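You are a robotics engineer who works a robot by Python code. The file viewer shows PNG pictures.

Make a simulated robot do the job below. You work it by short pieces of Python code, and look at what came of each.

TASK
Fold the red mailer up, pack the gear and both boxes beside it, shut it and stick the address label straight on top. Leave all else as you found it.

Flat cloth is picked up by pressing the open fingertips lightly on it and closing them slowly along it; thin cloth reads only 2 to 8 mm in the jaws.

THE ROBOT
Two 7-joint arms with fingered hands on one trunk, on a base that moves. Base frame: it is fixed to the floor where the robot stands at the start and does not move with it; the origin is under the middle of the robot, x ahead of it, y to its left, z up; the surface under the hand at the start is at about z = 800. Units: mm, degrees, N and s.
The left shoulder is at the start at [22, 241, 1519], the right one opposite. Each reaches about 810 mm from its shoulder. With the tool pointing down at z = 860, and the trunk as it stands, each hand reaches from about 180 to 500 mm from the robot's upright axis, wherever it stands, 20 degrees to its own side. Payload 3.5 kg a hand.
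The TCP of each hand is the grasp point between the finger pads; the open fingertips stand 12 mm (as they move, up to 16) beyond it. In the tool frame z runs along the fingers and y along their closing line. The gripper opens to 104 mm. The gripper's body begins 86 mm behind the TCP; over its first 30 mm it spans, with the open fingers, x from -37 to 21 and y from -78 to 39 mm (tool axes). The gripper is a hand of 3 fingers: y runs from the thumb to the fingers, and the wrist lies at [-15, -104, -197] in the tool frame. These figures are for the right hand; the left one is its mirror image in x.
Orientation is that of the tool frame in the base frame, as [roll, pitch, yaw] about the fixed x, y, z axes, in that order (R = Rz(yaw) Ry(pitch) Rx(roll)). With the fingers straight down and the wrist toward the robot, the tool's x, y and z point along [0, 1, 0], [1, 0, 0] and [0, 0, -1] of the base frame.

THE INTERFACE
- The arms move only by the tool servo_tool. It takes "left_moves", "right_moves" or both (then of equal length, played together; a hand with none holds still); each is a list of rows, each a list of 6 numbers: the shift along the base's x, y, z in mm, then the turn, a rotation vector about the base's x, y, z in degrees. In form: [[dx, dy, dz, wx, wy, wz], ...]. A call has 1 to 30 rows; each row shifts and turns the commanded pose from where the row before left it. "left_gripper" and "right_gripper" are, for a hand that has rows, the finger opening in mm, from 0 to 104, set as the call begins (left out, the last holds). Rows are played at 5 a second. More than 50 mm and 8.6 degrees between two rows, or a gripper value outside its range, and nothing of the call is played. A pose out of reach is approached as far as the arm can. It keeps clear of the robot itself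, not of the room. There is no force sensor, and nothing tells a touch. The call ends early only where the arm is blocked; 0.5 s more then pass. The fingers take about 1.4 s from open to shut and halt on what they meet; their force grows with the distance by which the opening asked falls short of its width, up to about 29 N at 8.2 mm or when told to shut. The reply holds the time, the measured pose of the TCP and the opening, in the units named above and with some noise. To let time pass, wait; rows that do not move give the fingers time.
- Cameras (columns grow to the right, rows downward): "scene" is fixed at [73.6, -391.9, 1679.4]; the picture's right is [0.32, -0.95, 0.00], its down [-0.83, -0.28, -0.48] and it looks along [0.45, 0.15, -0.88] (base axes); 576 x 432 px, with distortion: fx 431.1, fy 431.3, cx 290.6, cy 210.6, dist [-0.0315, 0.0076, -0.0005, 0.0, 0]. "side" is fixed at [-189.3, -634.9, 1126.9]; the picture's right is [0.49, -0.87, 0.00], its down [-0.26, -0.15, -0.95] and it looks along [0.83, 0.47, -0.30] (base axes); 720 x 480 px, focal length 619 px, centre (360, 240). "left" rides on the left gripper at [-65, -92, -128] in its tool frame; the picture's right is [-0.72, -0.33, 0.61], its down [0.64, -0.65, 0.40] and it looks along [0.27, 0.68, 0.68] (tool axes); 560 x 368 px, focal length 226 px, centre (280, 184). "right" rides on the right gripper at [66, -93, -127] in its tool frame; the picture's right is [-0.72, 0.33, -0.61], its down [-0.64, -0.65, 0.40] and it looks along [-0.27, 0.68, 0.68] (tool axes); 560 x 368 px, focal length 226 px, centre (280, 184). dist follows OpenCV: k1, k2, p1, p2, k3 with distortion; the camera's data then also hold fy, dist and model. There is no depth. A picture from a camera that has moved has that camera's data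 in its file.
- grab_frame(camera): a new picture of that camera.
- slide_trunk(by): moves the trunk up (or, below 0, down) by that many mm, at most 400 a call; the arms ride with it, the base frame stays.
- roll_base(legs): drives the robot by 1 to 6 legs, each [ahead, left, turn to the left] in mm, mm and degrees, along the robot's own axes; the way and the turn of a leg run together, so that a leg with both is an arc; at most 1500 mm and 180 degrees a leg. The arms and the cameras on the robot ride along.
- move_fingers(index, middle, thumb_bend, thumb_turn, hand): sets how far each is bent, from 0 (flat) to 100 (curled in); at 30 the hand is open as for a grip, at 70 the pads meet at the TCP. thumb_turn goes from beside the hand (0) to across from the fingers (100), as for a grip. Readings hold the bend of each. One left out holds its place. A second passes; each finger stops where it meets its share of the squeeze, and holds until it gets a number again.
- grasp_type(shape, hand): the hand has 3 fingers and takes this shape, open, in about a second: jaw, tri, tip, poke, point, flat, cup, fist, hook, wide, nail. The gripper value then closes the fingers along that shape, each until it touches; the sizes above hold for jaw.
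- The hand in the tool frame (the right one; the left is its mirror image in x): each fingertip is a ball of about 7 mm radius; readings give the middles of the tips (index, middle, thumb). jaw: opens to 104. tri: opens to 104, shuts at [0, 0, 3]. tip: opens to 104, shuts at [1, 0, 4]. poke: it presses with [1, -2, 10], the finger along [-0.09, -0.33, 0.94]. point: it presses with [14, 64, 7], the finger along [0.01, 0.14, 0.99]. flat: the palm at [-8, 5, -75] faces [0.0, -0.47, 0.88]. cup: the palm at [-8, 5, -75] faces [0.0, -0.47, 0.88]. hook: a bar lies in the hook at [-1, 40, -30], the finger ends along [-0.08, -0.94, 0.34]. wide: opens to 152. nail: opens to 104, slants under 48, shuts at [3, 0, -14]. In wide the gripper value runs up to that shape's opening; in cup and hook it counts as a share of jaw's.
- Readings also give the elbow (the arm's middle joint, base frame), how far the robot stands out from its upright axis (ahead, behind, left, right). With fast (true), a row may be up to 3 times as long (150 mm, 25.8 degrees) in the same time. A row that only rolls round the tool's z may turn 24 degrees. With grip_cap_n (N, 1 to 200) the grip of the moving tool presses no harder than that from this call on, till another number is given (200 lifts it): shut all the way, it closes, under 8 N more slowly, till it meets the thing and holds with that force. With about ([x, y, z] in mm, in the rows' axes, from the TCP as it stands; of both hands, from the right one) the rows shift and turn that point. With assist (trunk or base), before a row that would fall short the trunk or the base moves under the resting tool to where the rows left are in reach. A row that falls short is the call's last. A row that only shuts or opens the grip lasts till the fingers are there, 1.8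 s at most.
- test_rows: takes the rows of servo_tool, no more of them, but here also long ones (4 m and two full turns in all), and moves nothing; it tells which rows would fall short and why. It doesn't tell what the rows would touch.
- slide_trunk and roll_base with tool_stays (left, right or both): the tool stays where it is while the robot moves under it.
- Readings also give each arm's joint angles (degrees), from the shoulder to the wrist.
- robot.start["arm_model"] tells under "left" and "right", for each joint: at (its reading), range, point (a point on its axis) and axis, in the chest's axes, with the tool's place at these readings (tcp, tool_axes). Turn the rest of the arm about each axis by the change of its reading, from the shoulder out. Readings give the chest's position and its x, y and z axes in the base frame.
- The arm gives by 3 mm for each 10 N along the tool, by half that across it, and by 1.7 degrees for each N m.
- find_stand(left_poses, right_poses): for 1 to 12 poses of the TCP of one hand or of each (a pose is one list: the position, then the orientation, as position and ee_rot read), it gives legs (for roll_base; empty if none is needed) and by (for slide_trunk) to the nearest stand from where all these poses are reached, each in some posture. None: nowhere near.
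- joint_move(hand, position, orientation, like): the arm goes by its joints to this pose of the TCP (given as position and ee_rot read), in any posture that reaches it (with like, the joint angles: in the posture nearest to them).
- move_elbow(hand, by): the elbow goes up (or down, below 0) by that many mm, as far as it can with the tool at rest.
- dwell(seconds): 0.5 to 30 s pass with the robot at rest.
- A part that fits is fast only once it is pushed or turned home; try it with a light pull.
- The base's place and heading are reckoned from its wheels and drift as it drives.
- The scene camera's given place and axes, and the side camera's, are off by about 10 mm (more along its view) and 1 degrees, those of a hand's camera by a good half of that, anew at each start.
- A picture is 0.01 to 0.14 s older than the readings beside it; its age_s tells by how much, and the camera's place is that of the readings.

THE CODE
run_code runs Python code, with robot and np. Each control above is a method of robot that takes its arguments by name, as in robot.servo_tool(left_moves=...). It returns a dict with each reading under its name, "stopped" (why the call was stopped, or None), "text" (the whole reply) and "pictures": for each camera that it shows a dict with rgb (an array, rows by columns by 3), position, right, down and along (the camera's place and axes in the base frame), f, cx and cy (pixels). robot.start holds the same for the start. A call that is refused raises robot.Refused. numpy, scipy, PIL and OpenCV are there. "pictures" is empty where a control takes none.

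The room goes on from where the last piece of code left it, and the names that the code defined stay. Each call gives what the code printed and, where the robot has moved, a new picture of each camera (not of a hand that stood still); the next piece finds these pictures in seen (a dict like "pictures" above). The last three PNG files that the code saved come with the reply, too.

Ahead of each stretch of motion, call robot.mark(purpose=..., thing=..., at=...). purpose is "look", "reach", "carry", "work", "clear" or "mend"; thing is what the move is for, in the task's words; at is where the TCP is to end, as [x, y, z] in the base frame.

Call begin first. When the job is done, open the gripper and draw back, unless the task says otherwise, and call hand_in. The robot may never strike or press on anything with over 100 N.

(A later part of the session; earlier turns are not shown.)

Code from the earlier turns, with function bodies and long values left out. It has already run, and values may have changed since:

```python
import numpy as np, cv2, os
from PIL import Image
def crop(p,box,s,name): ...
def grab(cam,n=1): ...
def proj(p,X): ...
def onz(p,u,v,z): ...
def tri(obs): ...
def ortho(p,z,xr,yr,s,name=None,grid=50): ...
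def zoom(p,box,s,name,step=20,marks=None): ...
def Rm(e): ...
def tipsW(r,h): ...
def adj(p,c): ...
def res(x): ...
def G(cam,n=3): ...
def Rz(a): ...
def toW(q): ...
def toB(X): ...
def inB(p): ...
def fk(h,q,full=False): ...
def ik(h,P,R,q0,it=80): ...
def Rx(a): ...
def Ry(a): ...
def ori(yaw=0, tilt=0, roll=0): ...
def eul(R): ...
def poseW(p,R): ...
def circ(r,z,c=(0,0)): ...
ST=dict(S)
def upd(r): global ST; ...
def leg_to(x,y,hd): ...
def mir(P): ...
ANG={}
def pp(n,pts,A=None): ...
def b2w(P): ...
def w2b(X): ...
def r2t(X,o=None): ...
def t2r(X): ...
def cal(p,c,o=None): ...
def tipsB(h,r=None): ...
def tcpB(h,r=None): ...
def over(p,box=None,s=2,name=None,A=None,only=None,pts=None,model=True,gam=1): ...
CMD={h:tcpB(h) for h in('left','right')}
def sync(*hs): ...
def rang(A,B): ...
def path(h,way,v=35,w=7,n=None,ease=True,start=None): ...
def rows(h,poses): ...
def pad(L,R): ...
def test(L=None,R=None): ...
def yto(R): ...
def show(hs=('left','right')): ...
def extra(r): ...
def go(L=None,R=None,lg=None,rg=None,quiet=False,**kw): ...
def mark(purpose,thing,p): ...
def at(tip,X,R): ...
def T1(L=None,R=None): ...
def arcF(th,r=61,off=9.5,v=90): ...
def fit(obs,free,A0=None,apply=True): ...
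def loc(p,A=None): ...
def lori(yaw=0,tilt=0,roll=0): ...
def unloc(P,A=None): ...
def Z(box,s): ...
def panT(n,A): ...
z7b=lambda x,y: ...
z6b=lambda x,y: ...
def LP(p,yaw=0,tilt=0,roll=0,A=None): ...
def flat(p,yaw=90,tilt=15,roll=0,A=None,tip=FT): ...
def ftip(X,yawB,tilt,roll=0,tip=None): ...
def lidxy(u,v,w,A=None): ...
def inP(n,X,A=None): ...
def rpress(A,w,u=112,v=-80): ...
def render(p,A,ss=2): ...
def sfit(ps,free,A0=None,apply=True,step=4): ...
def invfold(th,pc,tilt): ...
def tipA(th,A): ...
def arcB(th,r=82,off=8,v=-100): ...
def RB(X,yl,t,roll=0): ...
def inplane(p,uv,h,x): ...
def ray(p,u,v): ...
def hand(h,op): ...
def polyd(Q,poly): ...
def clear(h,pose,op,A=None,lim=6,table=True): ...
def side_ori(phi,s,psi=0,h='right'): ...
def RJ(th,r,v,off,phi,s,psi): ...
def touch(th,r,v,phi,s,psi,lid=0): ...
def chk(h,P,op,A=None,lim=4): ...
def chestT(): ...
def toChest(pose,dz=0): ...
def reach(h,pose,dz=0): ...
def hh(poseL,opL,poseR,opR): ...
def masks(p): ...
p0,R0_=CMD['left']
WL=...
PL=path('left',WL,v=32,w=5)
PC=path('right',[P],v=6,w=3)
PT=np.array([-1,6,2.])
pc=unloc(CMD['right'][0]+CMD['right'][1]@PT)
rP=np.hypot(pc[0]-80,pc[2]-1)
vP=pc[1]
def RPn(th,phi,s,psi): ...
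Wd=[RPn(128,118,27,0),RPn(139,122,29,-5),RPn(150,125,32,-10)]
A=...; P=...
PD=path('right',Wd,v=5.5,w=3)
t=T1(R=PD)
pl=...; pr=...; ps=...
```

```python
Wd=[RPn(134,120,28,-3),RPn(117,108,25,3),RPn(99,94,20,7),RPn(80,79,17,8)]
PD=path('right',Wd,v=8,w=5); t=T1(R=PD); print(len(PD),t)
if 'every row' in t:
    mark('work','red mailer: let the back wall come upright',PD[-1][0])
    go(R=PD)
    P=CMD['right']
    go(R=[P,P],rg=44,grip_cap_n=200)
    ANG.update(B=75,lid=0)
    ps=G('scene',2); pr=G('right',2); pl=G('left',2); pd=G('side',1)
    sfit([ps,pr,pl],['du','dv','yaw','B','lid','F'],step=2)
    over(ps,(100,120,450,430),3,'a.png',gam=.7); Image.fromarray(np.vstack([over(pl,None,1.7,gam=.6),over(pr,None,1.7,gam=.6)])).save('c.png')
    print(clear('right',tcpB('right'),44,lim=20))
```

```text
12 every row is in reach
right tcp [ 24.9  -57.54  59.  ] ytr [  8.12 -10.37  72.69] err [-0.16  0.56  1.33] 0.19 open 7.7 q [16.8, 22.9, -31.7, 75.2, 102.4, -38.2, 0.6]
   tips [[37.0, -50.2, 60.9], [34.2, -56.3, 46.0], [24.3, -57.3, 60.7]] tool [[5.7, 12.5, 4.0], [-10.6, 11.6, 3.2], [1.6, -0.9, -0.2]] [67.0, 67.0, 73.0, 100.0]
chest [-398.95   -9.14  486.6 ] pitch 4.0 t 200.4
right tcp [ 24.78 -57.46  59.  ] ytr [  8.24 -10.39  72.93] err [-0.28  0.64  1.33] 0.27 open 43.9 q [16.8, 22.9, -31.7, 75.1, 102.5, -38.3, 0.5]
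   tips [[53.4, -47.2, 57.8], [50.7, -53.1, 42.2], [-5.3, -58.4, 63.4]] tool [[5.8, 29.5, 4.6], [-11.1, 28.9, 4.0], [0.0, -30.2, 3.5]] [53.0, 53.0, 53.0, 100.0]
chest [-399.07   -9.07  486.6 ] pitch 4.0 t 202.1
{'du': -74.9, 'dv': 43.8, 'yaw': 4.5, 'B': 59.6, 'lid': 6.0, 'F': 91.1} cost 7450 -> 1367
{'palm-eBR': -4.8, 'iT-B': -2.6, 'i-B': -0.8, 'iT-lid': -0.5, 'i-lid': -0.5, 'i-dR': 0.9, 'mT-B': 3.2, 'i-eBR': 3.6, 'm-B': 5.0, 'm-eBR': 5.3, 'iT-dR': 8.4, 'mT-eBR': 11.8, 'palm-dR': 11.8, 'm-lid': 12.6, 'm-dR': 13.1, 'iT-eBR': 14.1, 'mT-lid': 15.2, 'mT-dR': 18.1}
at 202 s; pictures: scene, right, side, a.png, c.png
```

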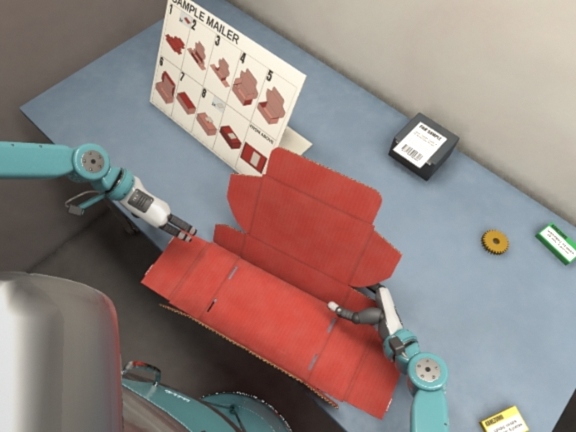

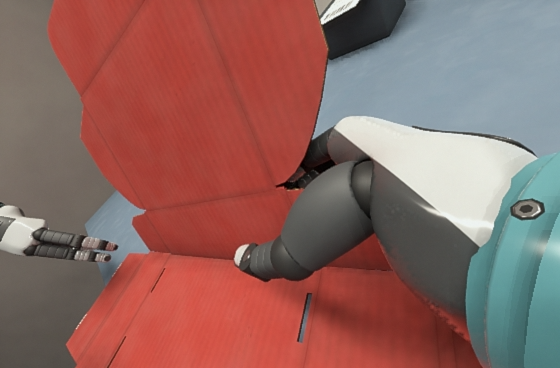

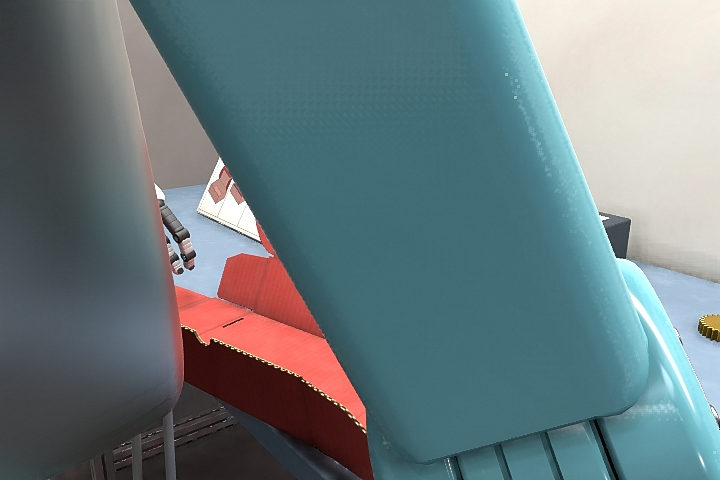

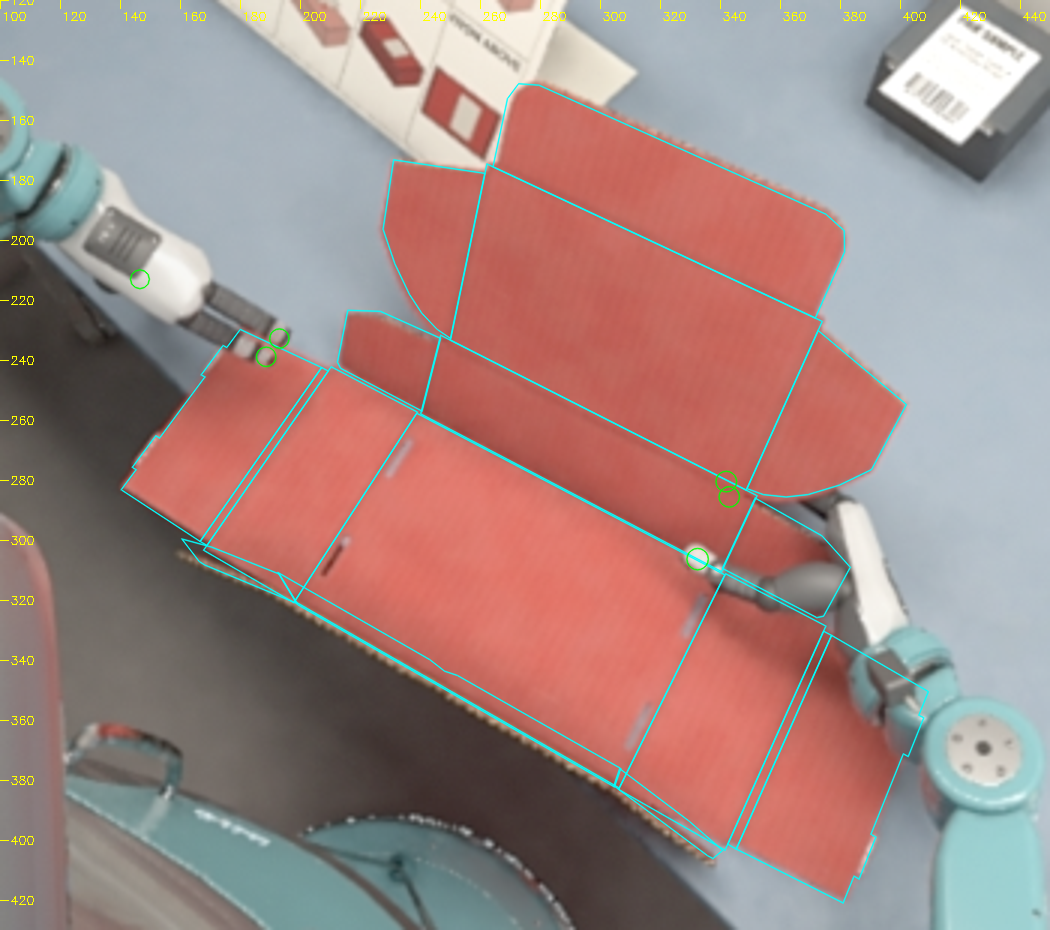

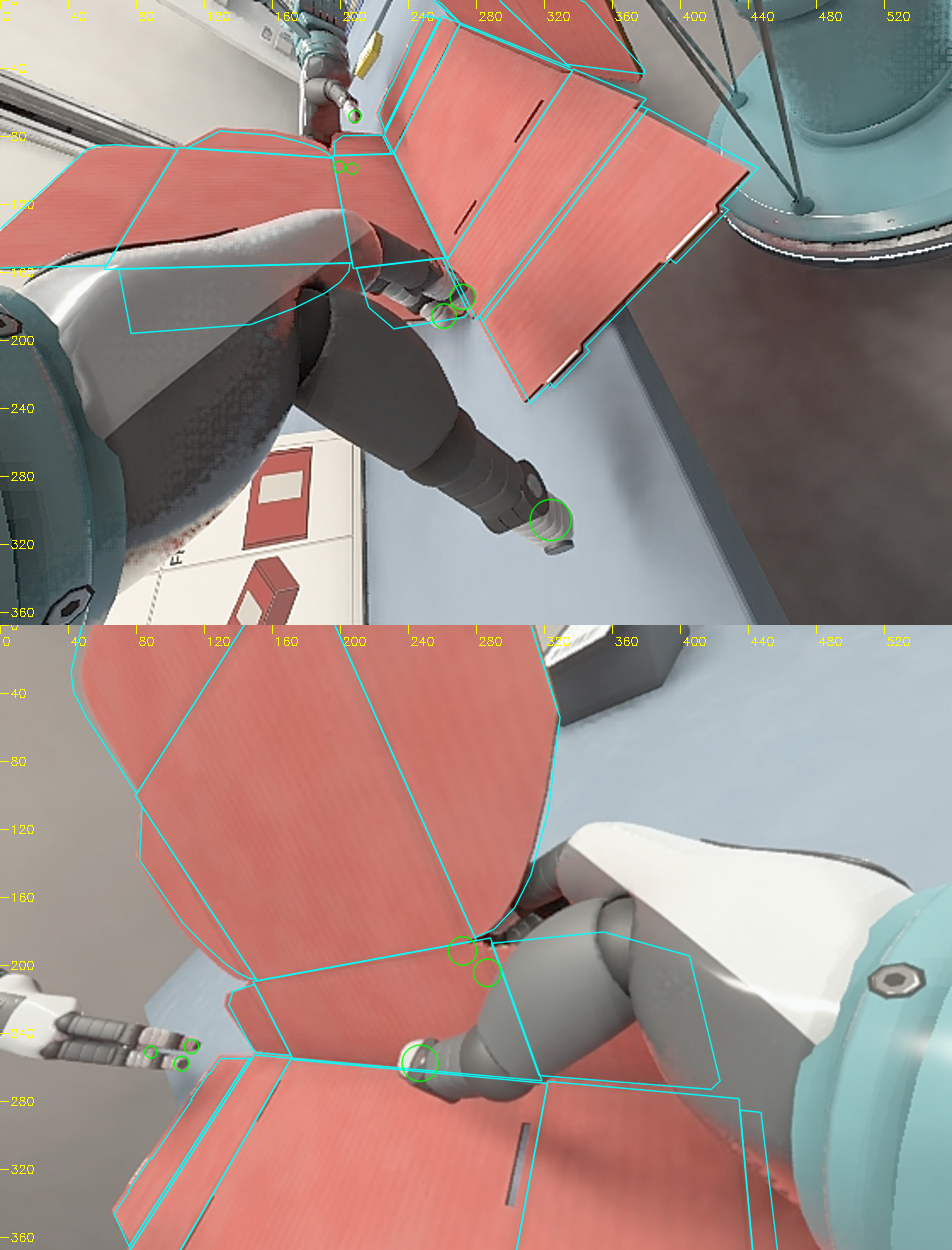

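```python
ANG.update(F=82,B=61,lid=4)
p0,Rr=CMD['right']
Wx=[(p0-Rr[:,2]*45+[2,0,0],Rr),(p0-Rr[:,2]*100+[-4,0,4],Rr)]
W2=[LP([70,-228,105],30,0,48),LP([25,-170,105],65,0,18),LP([10,-75,60],88,0,1),LP([10,-46,22],90,0,0)]
PX=path('right',Wx+W2,v=30,w=7.5); t=T1(R=PX); print(len(PX),t)
chk('right',PX[:5],44,lim=3); print('--'); chk('right',PX[5:],104,lim=6)
PH=[LP([10,-45,w],90,0,0) for w in(14,8,4)]
print(T1(R=PX+PH))
```

```text
24 every row is in reach
  0 [ 30. -74.  62.] {'iT-B': 0.9, 'iT-lid': 1.4, 'iT-dR': 1.4, 'iT-eBR': 2.1, 'i-dR': 3.0}
  1 [ 34. -92.  68.] {'iT-dR': 1.6}
--
every row is in reach
at 202 s; pictures: scene, side
```

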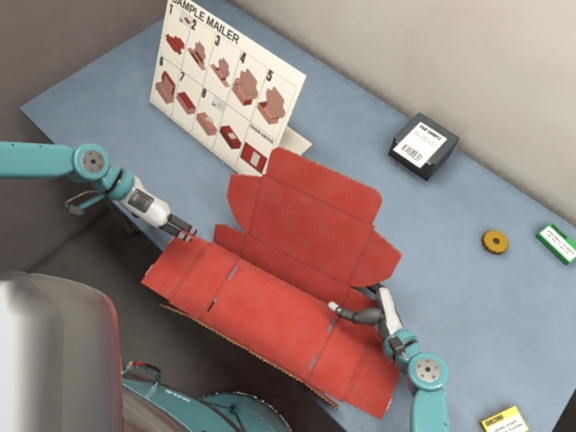

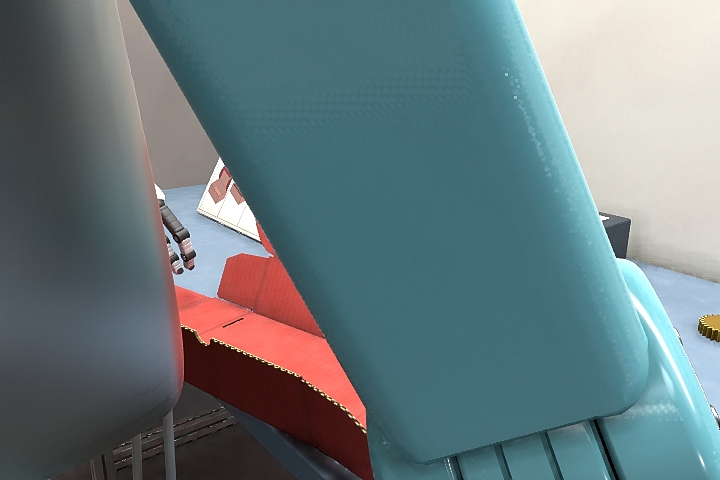

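```python
Wx=[(p0-Rr[:,2]*45+[-1,0,-14],Rr),(p0-Rr[:,2]*105+[-8,0,-16],Rr)]
W2=[LP([62,-232,92],30,0,48),LP([22,-170,100],65,0,18),LP([10,-75,60],88,0,1),LP([10,-46,20],90,0,0)]
PX=path('right',Wx+W2,v=26,w=7.5); PH=[LP([10,-45,w],90,0,0) for w in(12,7,4)]
t=T1(R=PX+PH); print(len(PX),t); chk('right',PX[:6],44,lim=3); print('--'); chk('right',PX[6:],104,lim=6)
if 'every row' in t:
    mark('clear','red mailer: back wall',PX[5][0]); go(R=PX[:6],quiet=True)
    mark('reach','red mailer: hold the floor',PH[-1][0]); go(R=PX[6:]+PH,rg=104)
    ps=G('scene',2); pr=G('right',2); pl=G('left',2); pd=G('side',2)
    sfit([ps,pr,pl,pd],['du','dv','yaw','B','lid','F'],step=2)
    over(ps,(100,120,450,430),3,'a.png',gam=.7); Image.fromarray(np.vstack([over(pl,None,1.7,gam=.6),over(pr,None,1.7,gam=.6)])).save('c.png'); over(pd,None,1.6,'b.png')
```

```text
25 every row is in reach
  0 [ 28. -73.  57.] {'iT-B': 2.0}
--
right tcp [-61.21   3.93  12.2 ] ytr [94.51  1.3  -0.3 ] err [0.17 4.21 8.2 ] 1.33 open 101.4 q [34.8, 18.5, -60.4, 86.7, 62.8, -60.0, -48.5]
   tips [[-71.9, 60.1, 10.5], [-55.8, 62.7, 11.4], [-56.6, -55.1, 9.5]] tool [[6.3, 56.8, 3.0], [-10.0, 58.1, 2.2], [0.0, -59.3, 1.4]] [31.0, 31.0, 30.0, 97.0]
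chest [-401.01   -9.11  486.3 ] pitch 4.0 t 208.7
{'du': -74.0, 'dv': 42.9, 'yaw': 4.4, 'B': 61.5, 'lid': 3.8, 'F': 80.7} cost 7597 -> 7421
at 209 s; pictures: scene, right, side, a.png, c.png, b.png
```

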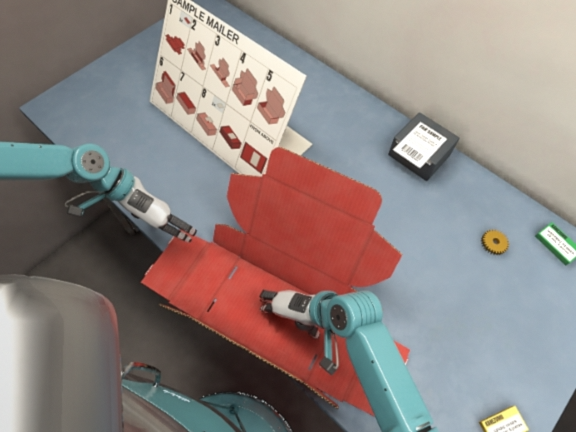

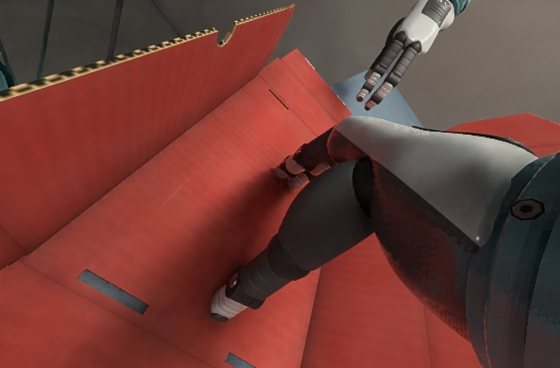

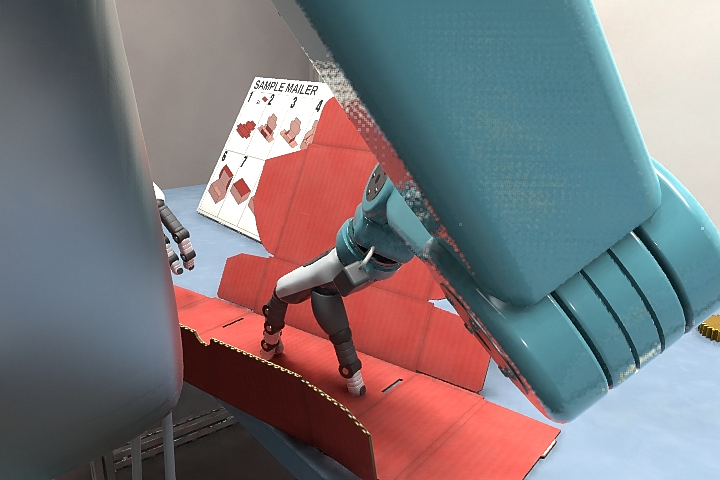

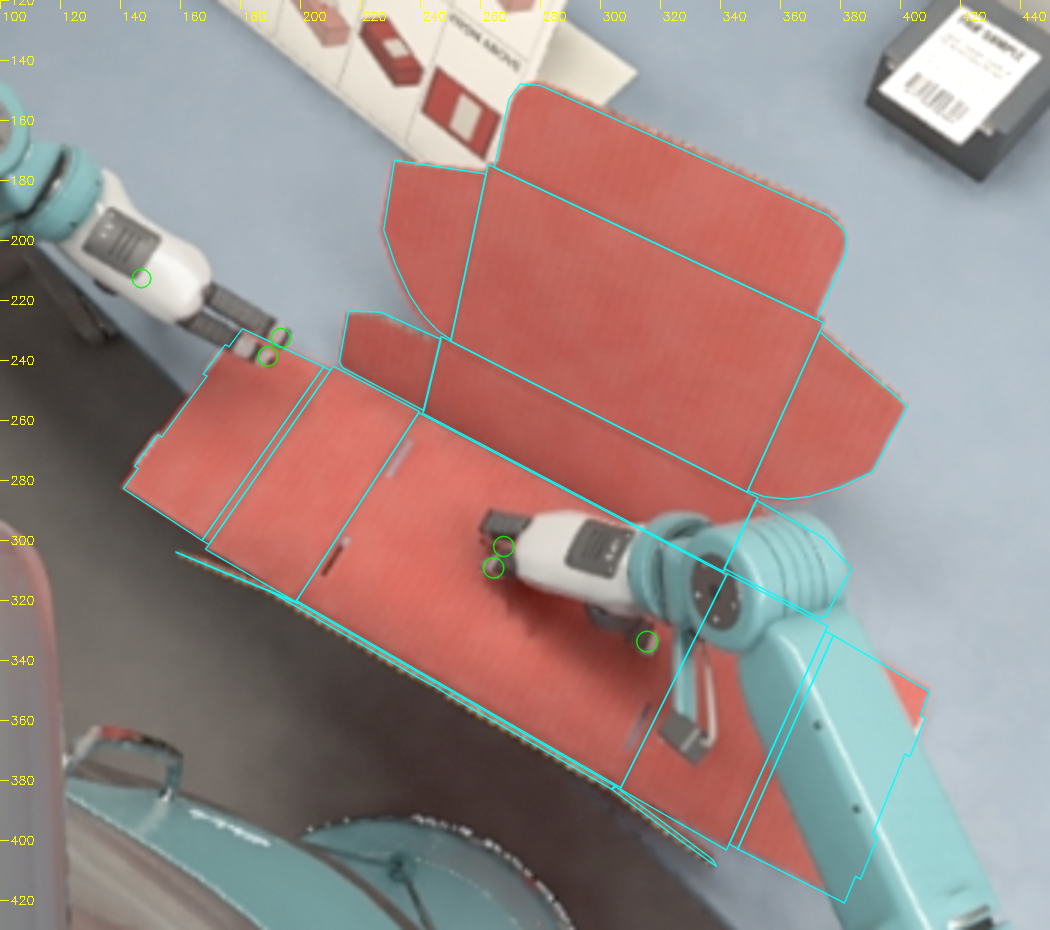

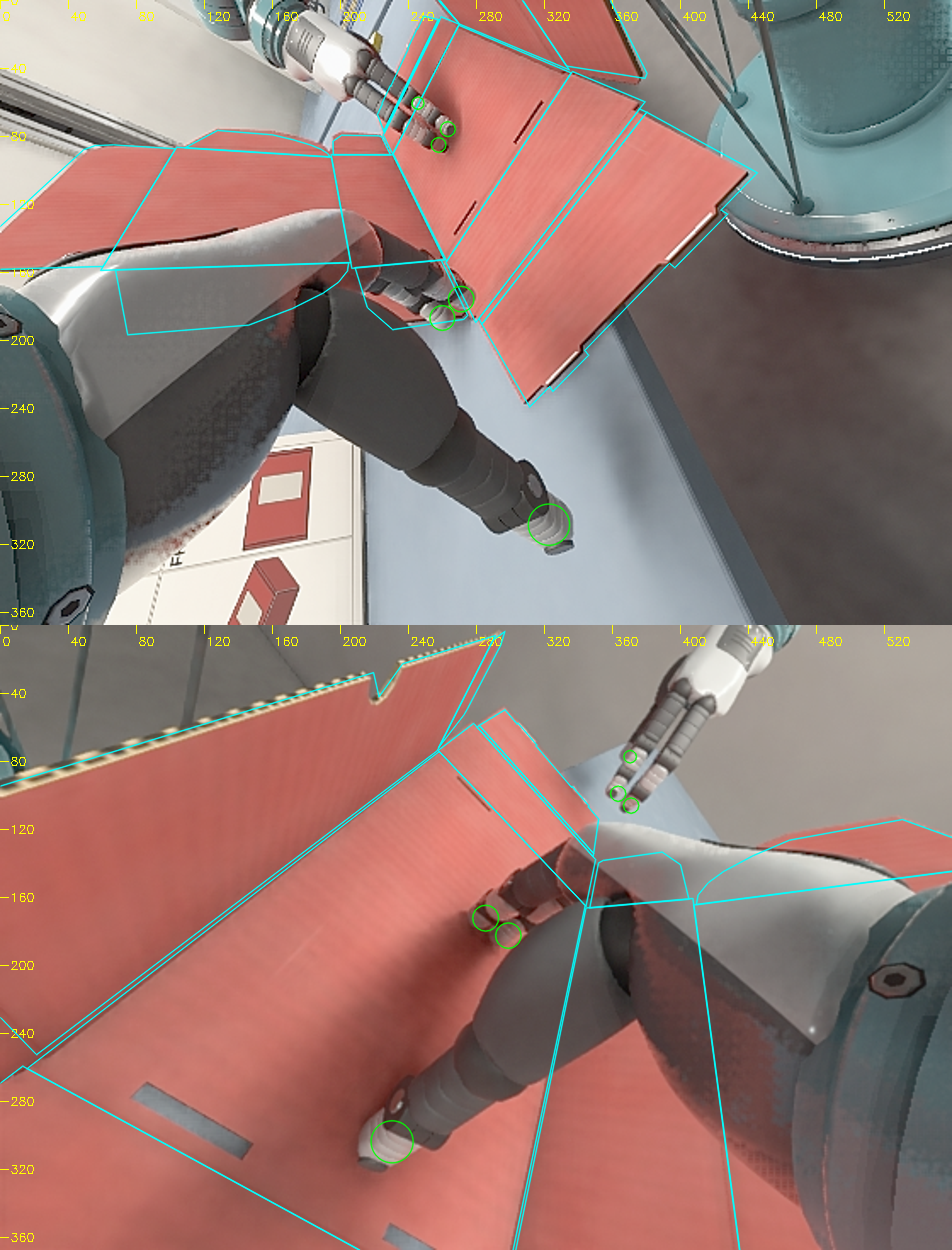

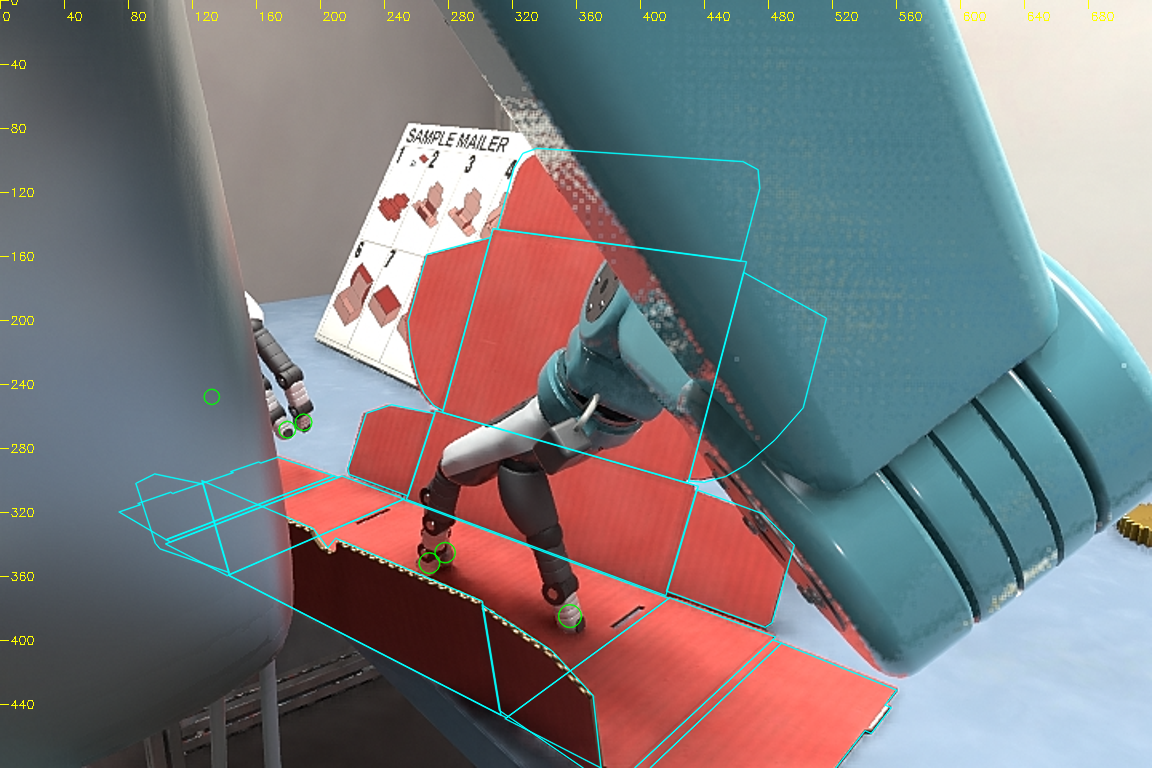

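```python
def facepose(h,pan,q,R,op,tips,A,side=-1,gap=0):
    # hand with orientation R so that the nearest of the tips just touches the face (side -1: outer) of panel pan, the first tip at q
    S=hand(h,op); Rp,tp=panT(pan,A); n=Rp[:,2]*side
    T=[S[k][0,:3] for k in tips]
    p=Rp@np.array([*q,.6])+tp-R@T[0]
    d=min((R@(t-T[0]))@n for t in T)
    return (p+n*(8+gap-d),R)
def AA(**k): A=dict(ANG); A.update(k); return A
def rep(h,P,op,A,lim=5,n=6):
    o='right' if h=='left' else 'left'; c=clear(h,P,op,A,lim)
    oo=min(104,max(0,ST[o+'_opening']+2))
    x=hh(P,op,tcpB(o),oo) if h=='left' else hh(tcpB(o),oo,P,op)
    print('  ',unloc(P[0]).round(0),'reach',round(reach(h,P)),dict(list(c.items())[:n]),x if x[1]<30 else '')
OP=36
EB=[]
for e,l,r,Bw,phi,s,psi,gap in [(0,100,36,61.5,64,14,4,6),(0,60,36,61.5,64,14,4,4),(30,58,36,63,64,14,4,0),(60,58,36,65,66,15,2,0),(90,58,35,65,66,16,0,0),(120,58,34,63,66,16,-4,0),(150,58,34,60,66,16,-8,0)]:
    A=AA(eBL=e,B=Bw); P=facepose('left','eBL',(80+r,123+l),side_ori(phi,s,psi,'left'),OP,['iT','mT'],A,gap=gap); EB.append(P); print(e,end=''); rep('left',P,OP,A)
EF=[]
for e,l,r,Fw,phi,s,psi,gap in [(-7,100,30,81,95,24,-4,6),(-7,60,30,81,95,24,-4,4),(30,58,30,83,95,24,-2,0),(60,58,30,83,95,24,2,0),(90,58,30,82,95,24,6,0),(120,58,28,80,95,24,14,0),(150,58,28,78,95,24,22,0)]:
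    A=AA(eFL=e,F=Fw,eBL=80); P=facepose('left','eFL',(-80-r,123+l),side_ori(phi,s,psi,'left'),OP,['tT'],A,gap=gap); EF.append(P); print(e,end=''); rep('left',P,OP,A)
print(T1(L=EB+EB[4:1:-1]+EF))
```

```text
0   [ 85. 227.  32.] reach 517 {'m-table': 4.6, 'mT-table': 4.9} 
0   [ 83. 187.  33.] reach 500 {'iT-eBL': 4.0, 'mT-eBL': 4.8} 
30   [ 52. 182.  49.] reach 469 {'iT-eBL': -0.0, 'mT-eBL': 2.4, 'i-eBL': 4.8} 
60   [ 28. 163.  59.] reach 437 {'iT-eBL': -0.0, 'mT-eBL': 3.8} 
90   [ 17. 134.  63.] reach 413 {'iT-eBL': 0.0, 'mT-eBL': 4.3} 
120   [ 22. 102.  62.] reach 402 {'iT-eBL': 0.0, 'mT-eBL': 3.1, 'i-eBL': 4.5} 
150   [40. 76. 54.] reach 408 {'iT-eBL': -0.0, 'mT-eBL': 0.8, 'i-eBL': 1.9, 'm-eBL': 2.7} 
-7   [-85. 224.  30.] reach 452 {} 
-7   [-78. 185.  31.] reach 437 {'tT-eFL': 4.0, 't-eFL': 4.7} 
30   [-36. 180.  37.] reach 445 {'tT-eFL': 0.0, 't-eFL': 3.7} 
60   [-12. 160.  40.] reach 452 {'tT-eFL': 0.0, 't-eFL': 4.8} 
90   [ -1. 130.  42.] reach 454 {'i-eBL': -7.4, 'm-eBL': -7.4, 'mT-eBL': -1.0, 'tT-eFL': 0.0, 't-eFL': 4.9} 
120   [-6. 97. 41.] reach 461 {'m-eBL': -10.3, 'i-eBL': -10.2, 'tT-eFL': -0.0, 't-eFL': 4.2} 
150   [-26.  69.  39.] reach 464 {'palm-eBL': -11.7, 'm-eBL': -1.9, 'tT-eFL': 0.0, 't-eFL': 2.8} ('iT/i', 17.0)
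every row is in reach
at 209 s; pictures: scene, side
```

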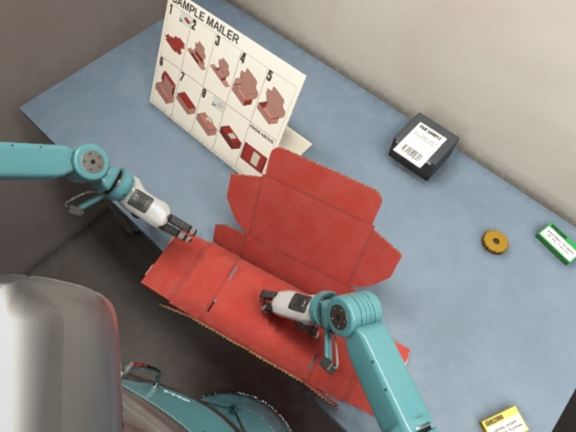

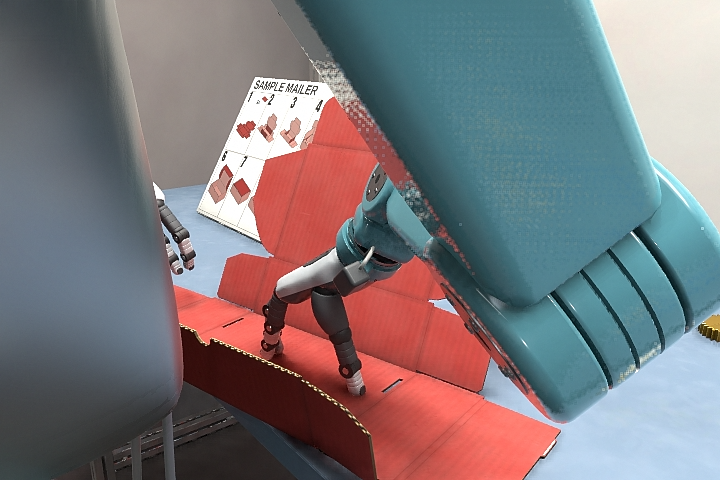

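```python
EB=[]
for e,l,r,Bw,phi,s,psi,gap in [(0,104,42,61.5,64,16,4,8),(0,60,40,61.5,64,15,4,4),(30,58,38,63,64,14,4,0),(60,58,36,64,66,15,2,0),(90,58,35,65,66,16,-2,0),(115,58,34,63,66,16,-7,0),(140,58,33,61,65,16,-13,0),(162,58,33,58,62,16,-19,0)]:
    A=AA(eBL=e,B=Bw); P=facepose('left','eBL',(80+r,123+l),side_ori(phi,s,psi,'left'),OP,['iT','mT'],A,gap=gap); EB.append(P); print(e,end=''); rep('left',P,OP,A)
Wa=[LP([62,272,62],-45,0,-22),(EB[0][0]+[-3,14,12],side_ori(72,36,2,'left')),EB[0]]
PA=path('left',Wa+[EB[1]],v=25,w=8); print(len(PA),T1(L=PA)); chk('left',PA[:6],90); chk('left',PA[6:],OP,lim=3)
PB=path('left',EB[2:],v=13,w=5,start=EB[1]); print(len(PB),T1(L=PA[::2]+[PA[-1]]+PB))
```

```text
0   [ 90. 231.  36.] reach 512 {} 
0   [ 85. 187.  37.] reach 496 {'iT-eBL': 4.0, 'mT-eBL': 4.8} 
30   [ 53. 182.  51.] reach 468 {'iT-eBL': -0.0, 'mT-eBL': 2.4, 'i-eBL': 4.8} 
60   [ 29. 163.  59.] reach 438 {'iT-eBL': 0.0, 'mT-eBL': 3.9} 
90   [ 17. 133.  63.] reach 408 {'iT-eBL': 0.0, 'mT-eBL': 4.0} 
115   [ 20. 105.  62.] reach 396 {'iT-eBL': 0.0, 'mT-eBL': 3.0} 
140   [33. 81. 57.] reach 393 {'iT-eBL': 0.0, 'mT-eBL': 1.5, 'i-eBL': 3.5, 'm-eBL': 4.9} 
162   [51. 64. 50.] reach 397 {'iT-eBL': 0.0, 'mT-eBL': 0.3, 'i-eBL': 1.7, 'm-eBL': 2.0} ('tT/m', 16.8)
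24 every row is in reach
17 every row is in reach
at 209 s; pictures: scene, side
```

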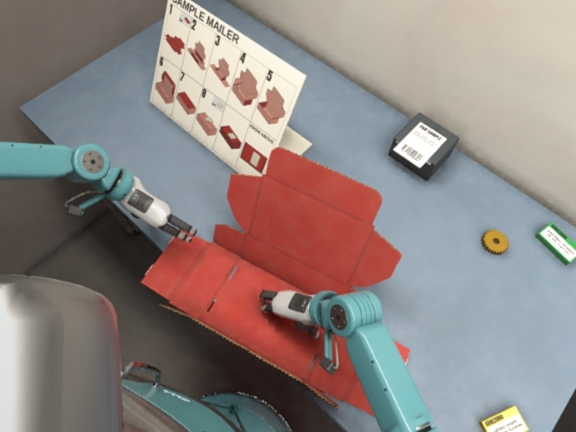

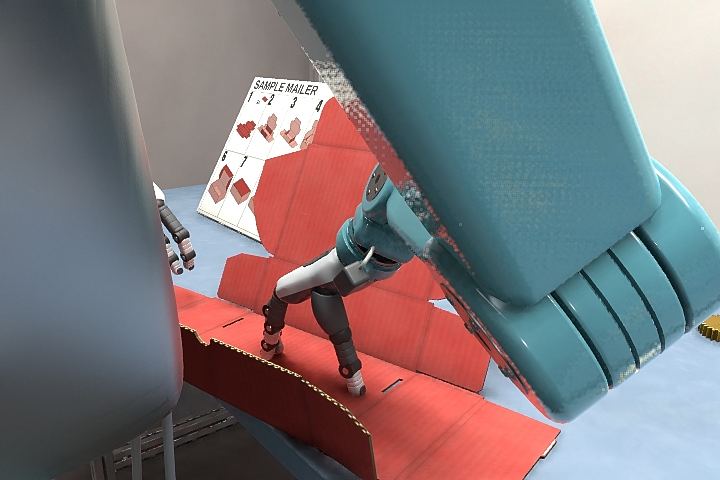

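```python
mark('reach','red mailer: left back ear',EB[1][0]); go(L=PA,lg=OP,quiet=True)
pl0=G('left',1); print(clear('left',tcpB('left'),OP,lim=8))
mark('work','red mailer: fold the left back ear in',EB[-1][0]); go(L=PB); show(['right'])
ANG.update(eBL=155,B=58)
ps=G('scene',2); pr=G('right',2); pl=G('left',2); pd=G('side',2)
sfit([ps,pr,pd],['du','dv','yaw','B','lid'],step=2)
over(ps,(100,120,450,430),3,'a.png',gam=.7); Image.fromarray(np.vstack([over(pl,None,1.7,gam=.6),over(pr,None,1.7,gam=.6)])).save('c.png'); over(pd,(150,180,450,420),3.4,'b.png')
```

```text
{'iT-eBL': 2.6, 'mT-eBL': 3.4, 'i-eBL': 4.5, 'm-eBL': 5.3}
left tcp [-26.75 110.1   51.2 ] ytr [ 31.48 -26.99 -72.32] err [ 0.98 -0.73  1.24] 0.36 open 36.6 q [9.1, 45.9, -57.7, 105.9, 146.2, 23.9, -3.4]
   tips [[-3.2, 117.7, 43.9], [-12.7, 118.0, 29.6], [-45.0, 94.2, 63.0]] tool [[-6.0, 24.7, 4.2], [11.2, 24.2, 4.2], [-0.9, -26.6, 3.9]] [56.0, 57.0, 55.0, 100.0]
chest [-400.49   -7.86  485.8 ] pitch 4.0 t 218.5
right tcp [-62.07   3.62  12.  ] ytr [94.61  1.4  -0.4 ] err [-0.68  3.91  8.  ] 1.46 open 92.9 q [34.8, 18.3, -60.4, 86.4, 62.9, -59.9, -48.6]
   tips [[-72.9, 59.8, 10.3], [-56.0, 63.2, 9.1], [-56.8, -53.4, 9.1]] tool [[6.3, 56.8, 3.0], [-10.8, 58.8, 4.4], [-0.7, -57.3, 1.5]] [31.0, 30.0, 38.0, 97.0]
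chest [-400.49   -7.86  485.8 ] pitch 4.0 t 218.5
{'du': -72.6, 'dv': 44.1, 'yaw': 4.2, 'B': 51.3, 'lid': 3.8} cost 8870 -> 7566
at 221 s; pictures: scene, right, left, side, a.png, c.png, b.png
```

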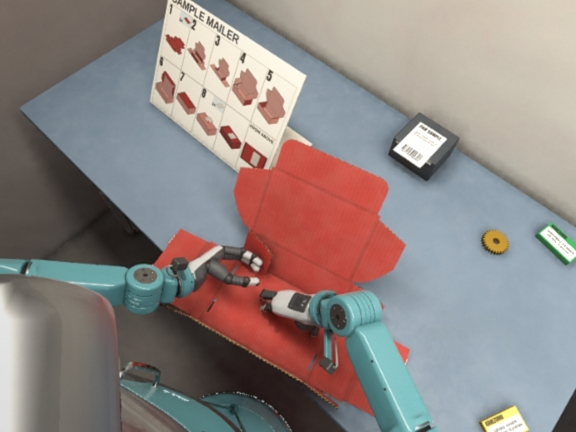

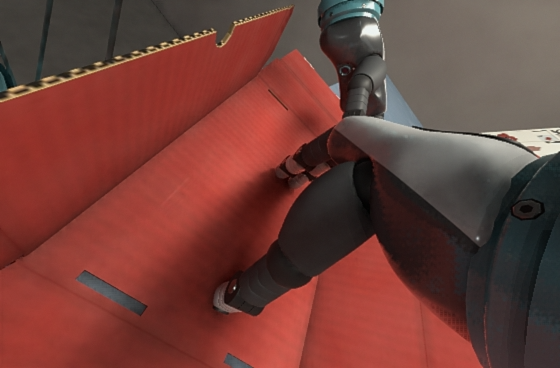

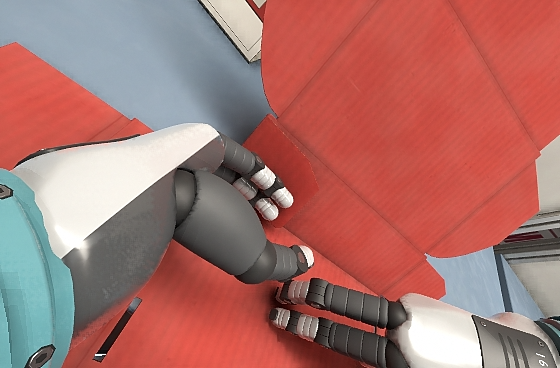

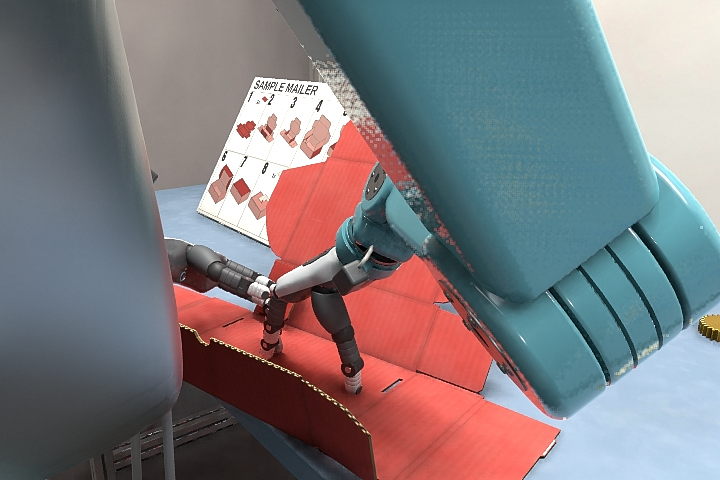

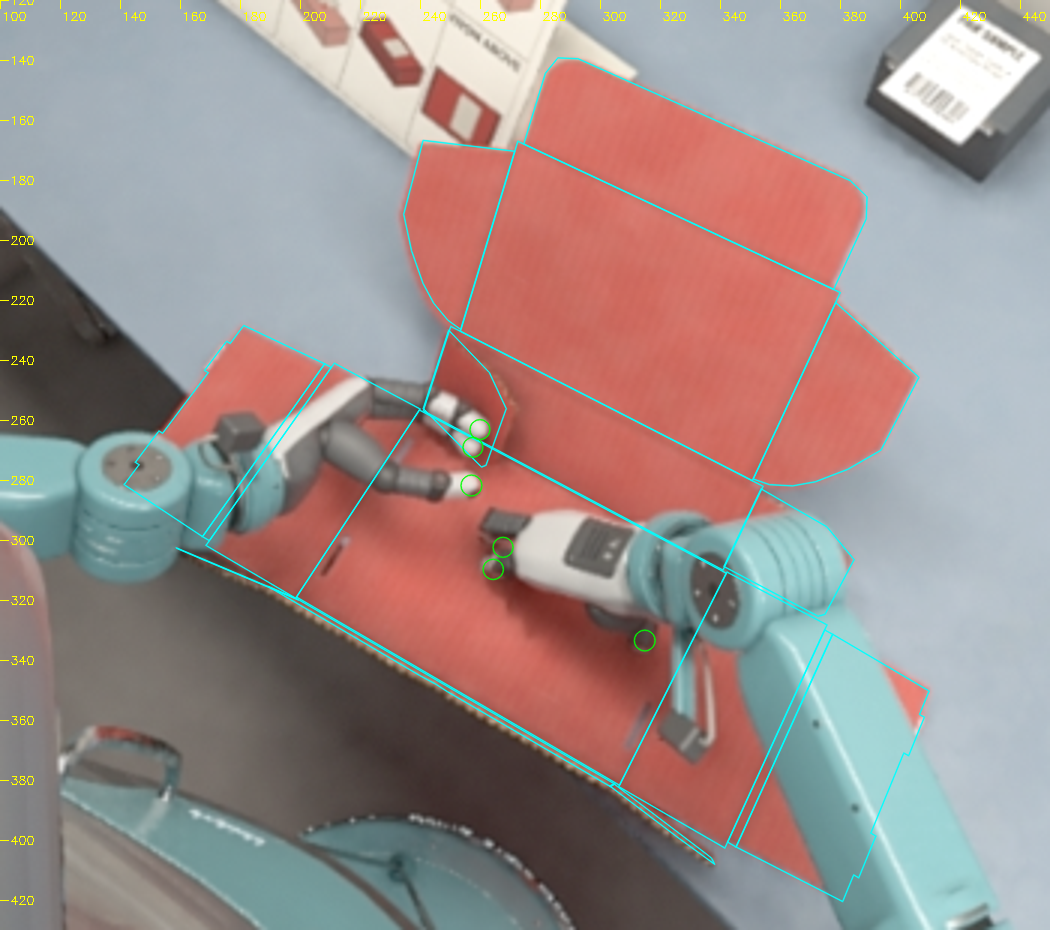

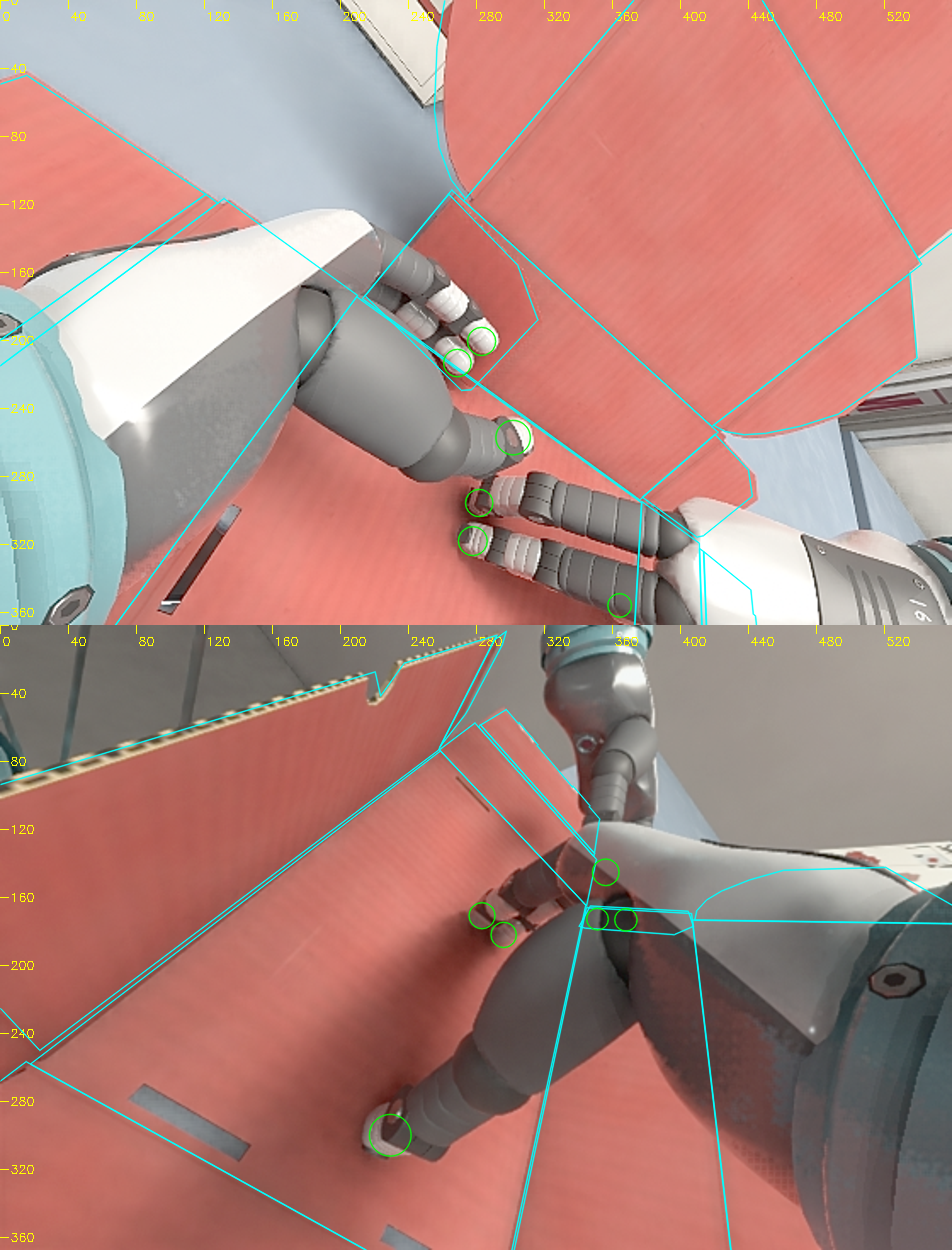

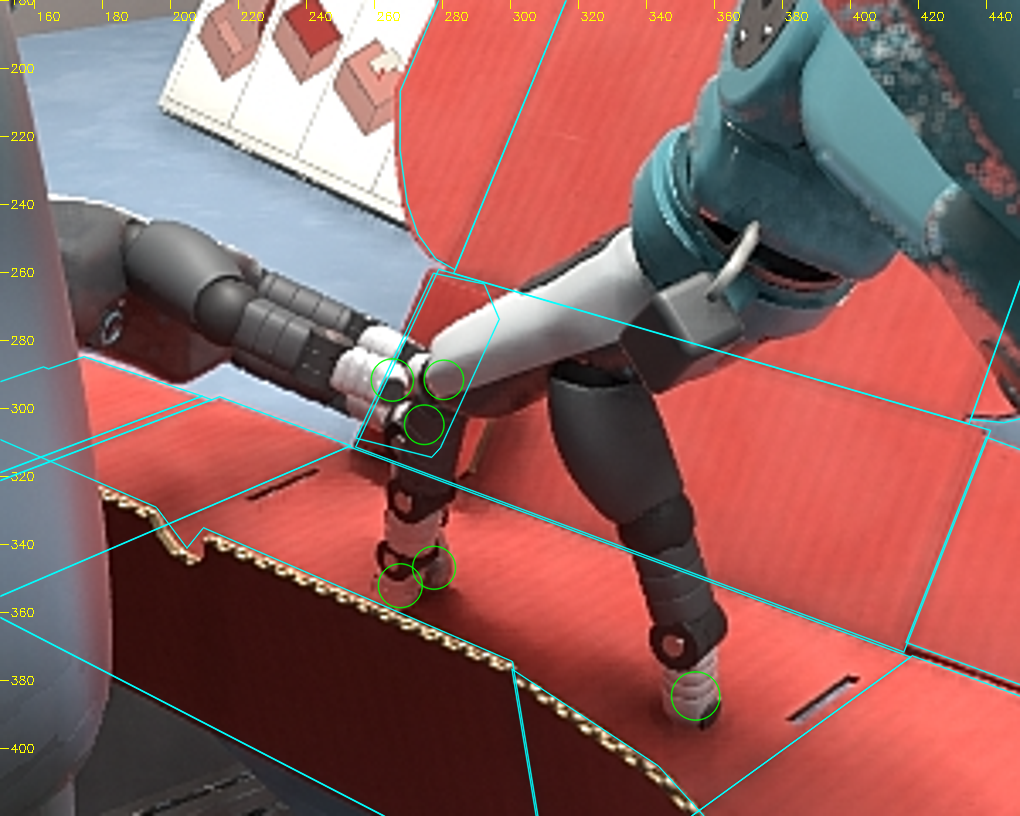

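```python
OPF=84
EF=[]
for e,l,r,Fw,y,t_,ro,gap in [(-7,100,36,81,-24,-2,-48,8),(-7,58,36,81,-24,-2,-46,4),(30,56,36,83,-22,-4,-42,0),(60,56,36,84,-20,-6,-38,0),(90,56,36,83,-18,-6,-32,0),(115,56,36,81,-16,-6,-26,0),(135,56,36,79,-15,-6,-22,0)]:
    A=AA(eFL=e,F=Fw,eBL=86,B=54); P=facepose('left','eFL',(-80-r,123+l),lori(y,t_,ro),OPF,['mT','iT'],A,gap=gap); EF.append(P); print(e,end=''); rep('left',P,OPF,A)
    print('      wrist',(P[0]+P[1]@[15,-104,-197]).round(0),'thumb',unloc(P[0]+P[1]@hand('left',OPF)['tT'][0,:3]).round(0))
for op in (20,14,10):
    A=AA(eFL=166,F=86,eBL=86,B=54); PF=facepose('left','eFL',(-80-36,123+56),lori(-12,-4,-18),op,['mT','iT'],A); print(op,end=''); rep('left',PF,op,A,lim=8)
RT=[]
for e,l,r,Bw,phi,s,psi,gap in [(140,58,33,53,64,17,-16,0),(112,58,34,54,67,20,-14,0),(88,60,35,54,72,25,-14,6)]:
    A=AA(eBL=e,B=Bw); P=facepose('left','eBL',(80+r,123+l),side_ori(phi,s,psi,'left'),OP,['iT','mT'],A,gap=gap); RT.append(P)
RT+=[LP([-20,205,72],-20,-8,-55),LP([-95,240,62],-24,-3,-50)]
PA=path('left',RT+EF[:2],v=24,w=7); print(len(PA),T1(L=PA)); chk('left',PA[5:],OPF,AA(eBL=86,B=54))
PB=path('left',EF[2:],v=14,w=5,start=EF[1]); print(len(PB),T1(L=PA[::2]+[PA[-1]]+PB+[PF]))
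```

```text
-7   [-160.  236.   44.] reach 393 {} 
      wrist [-290.  449.  169.] thumb [-207.  254.   44.]
-7   [-151.  194.   46.] reach 368 {'i-eFL': -8.3, 'm-eFL': -8.3, 'mT-eFL': 4.0} 
      wrist [-280.  404.  175.] thumb [-198.  213.   46.]
30   [-114.  190.   52.] reach 356 {'i-eFL': -7.3, 'm-eFL': -3.7, 'iT-eFL': -0.0, 'mT-eFL': 3.8} 
      wrist [-246.  391.  196.] thumb [-161.  207.   54.]
60   [-92. 177.  56.] reach 342 {'i-eFL': -0.8, 'iT-eFL': -0.0} 
      wrist [-226.  366.  212.] thumb [-139.  193.   59.]
90   [-77. 153.  58.] reach 320 {'iT-eFL': 0.0, 'i-eFL': 2.0} 
      wrist [-216.  326.  227.] thumb [-124.  167.   61.]
115   [-74. 125.  59.] reach 298 {'iT-eFL': -0.0, 'i-eFL': 3.4} 
      wrist [-219.  279.  240.] thumb [-123.  138.   62.]
135   [-82. 102.  59.] reach 284 {'iT-eFL': 0.0, 'i-eFL': 4.2} 
      wrist [-229.  242.  246.] thumb [-131.  114.   62.]
20   [-73.  67.  47.] reach 294 {'tT-F': -0.9, 'iT-eFL': -0.0, 't-F': 0.0, 'i-eFL': 3.7, 'mT-eFL': 6.4} 
14   [-70.  66.  47.] reach 296 {'tT-F': -6.7, 't-F': -5.5, 'iT-eFL': 0.0, 'i-eFL': 3.7, 'mT-eFL': 6.4, 'tT-eFL': 7.3} 
10   [-68.  66.  47.] reach 297 {'t-F': -8.1, 'tT-F': -5.4, 'iT-eFL': -0.0, 'i-eFL': 3.7, 'tT-eFL': 3.7, 't-eFL': 4.6} 
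22 every row is in reach
  15 [-245.  244.   45.] {'i-eFL': -2.5, 'm-eFL': -1.2}
  16 [-238.  227.   46.] {'i-eFL': -8.6, 'm-eFL': -8.5, 'mT-eFL': 3.8}
13 every row is in reach
at 224 s; pictures: scene, side
```

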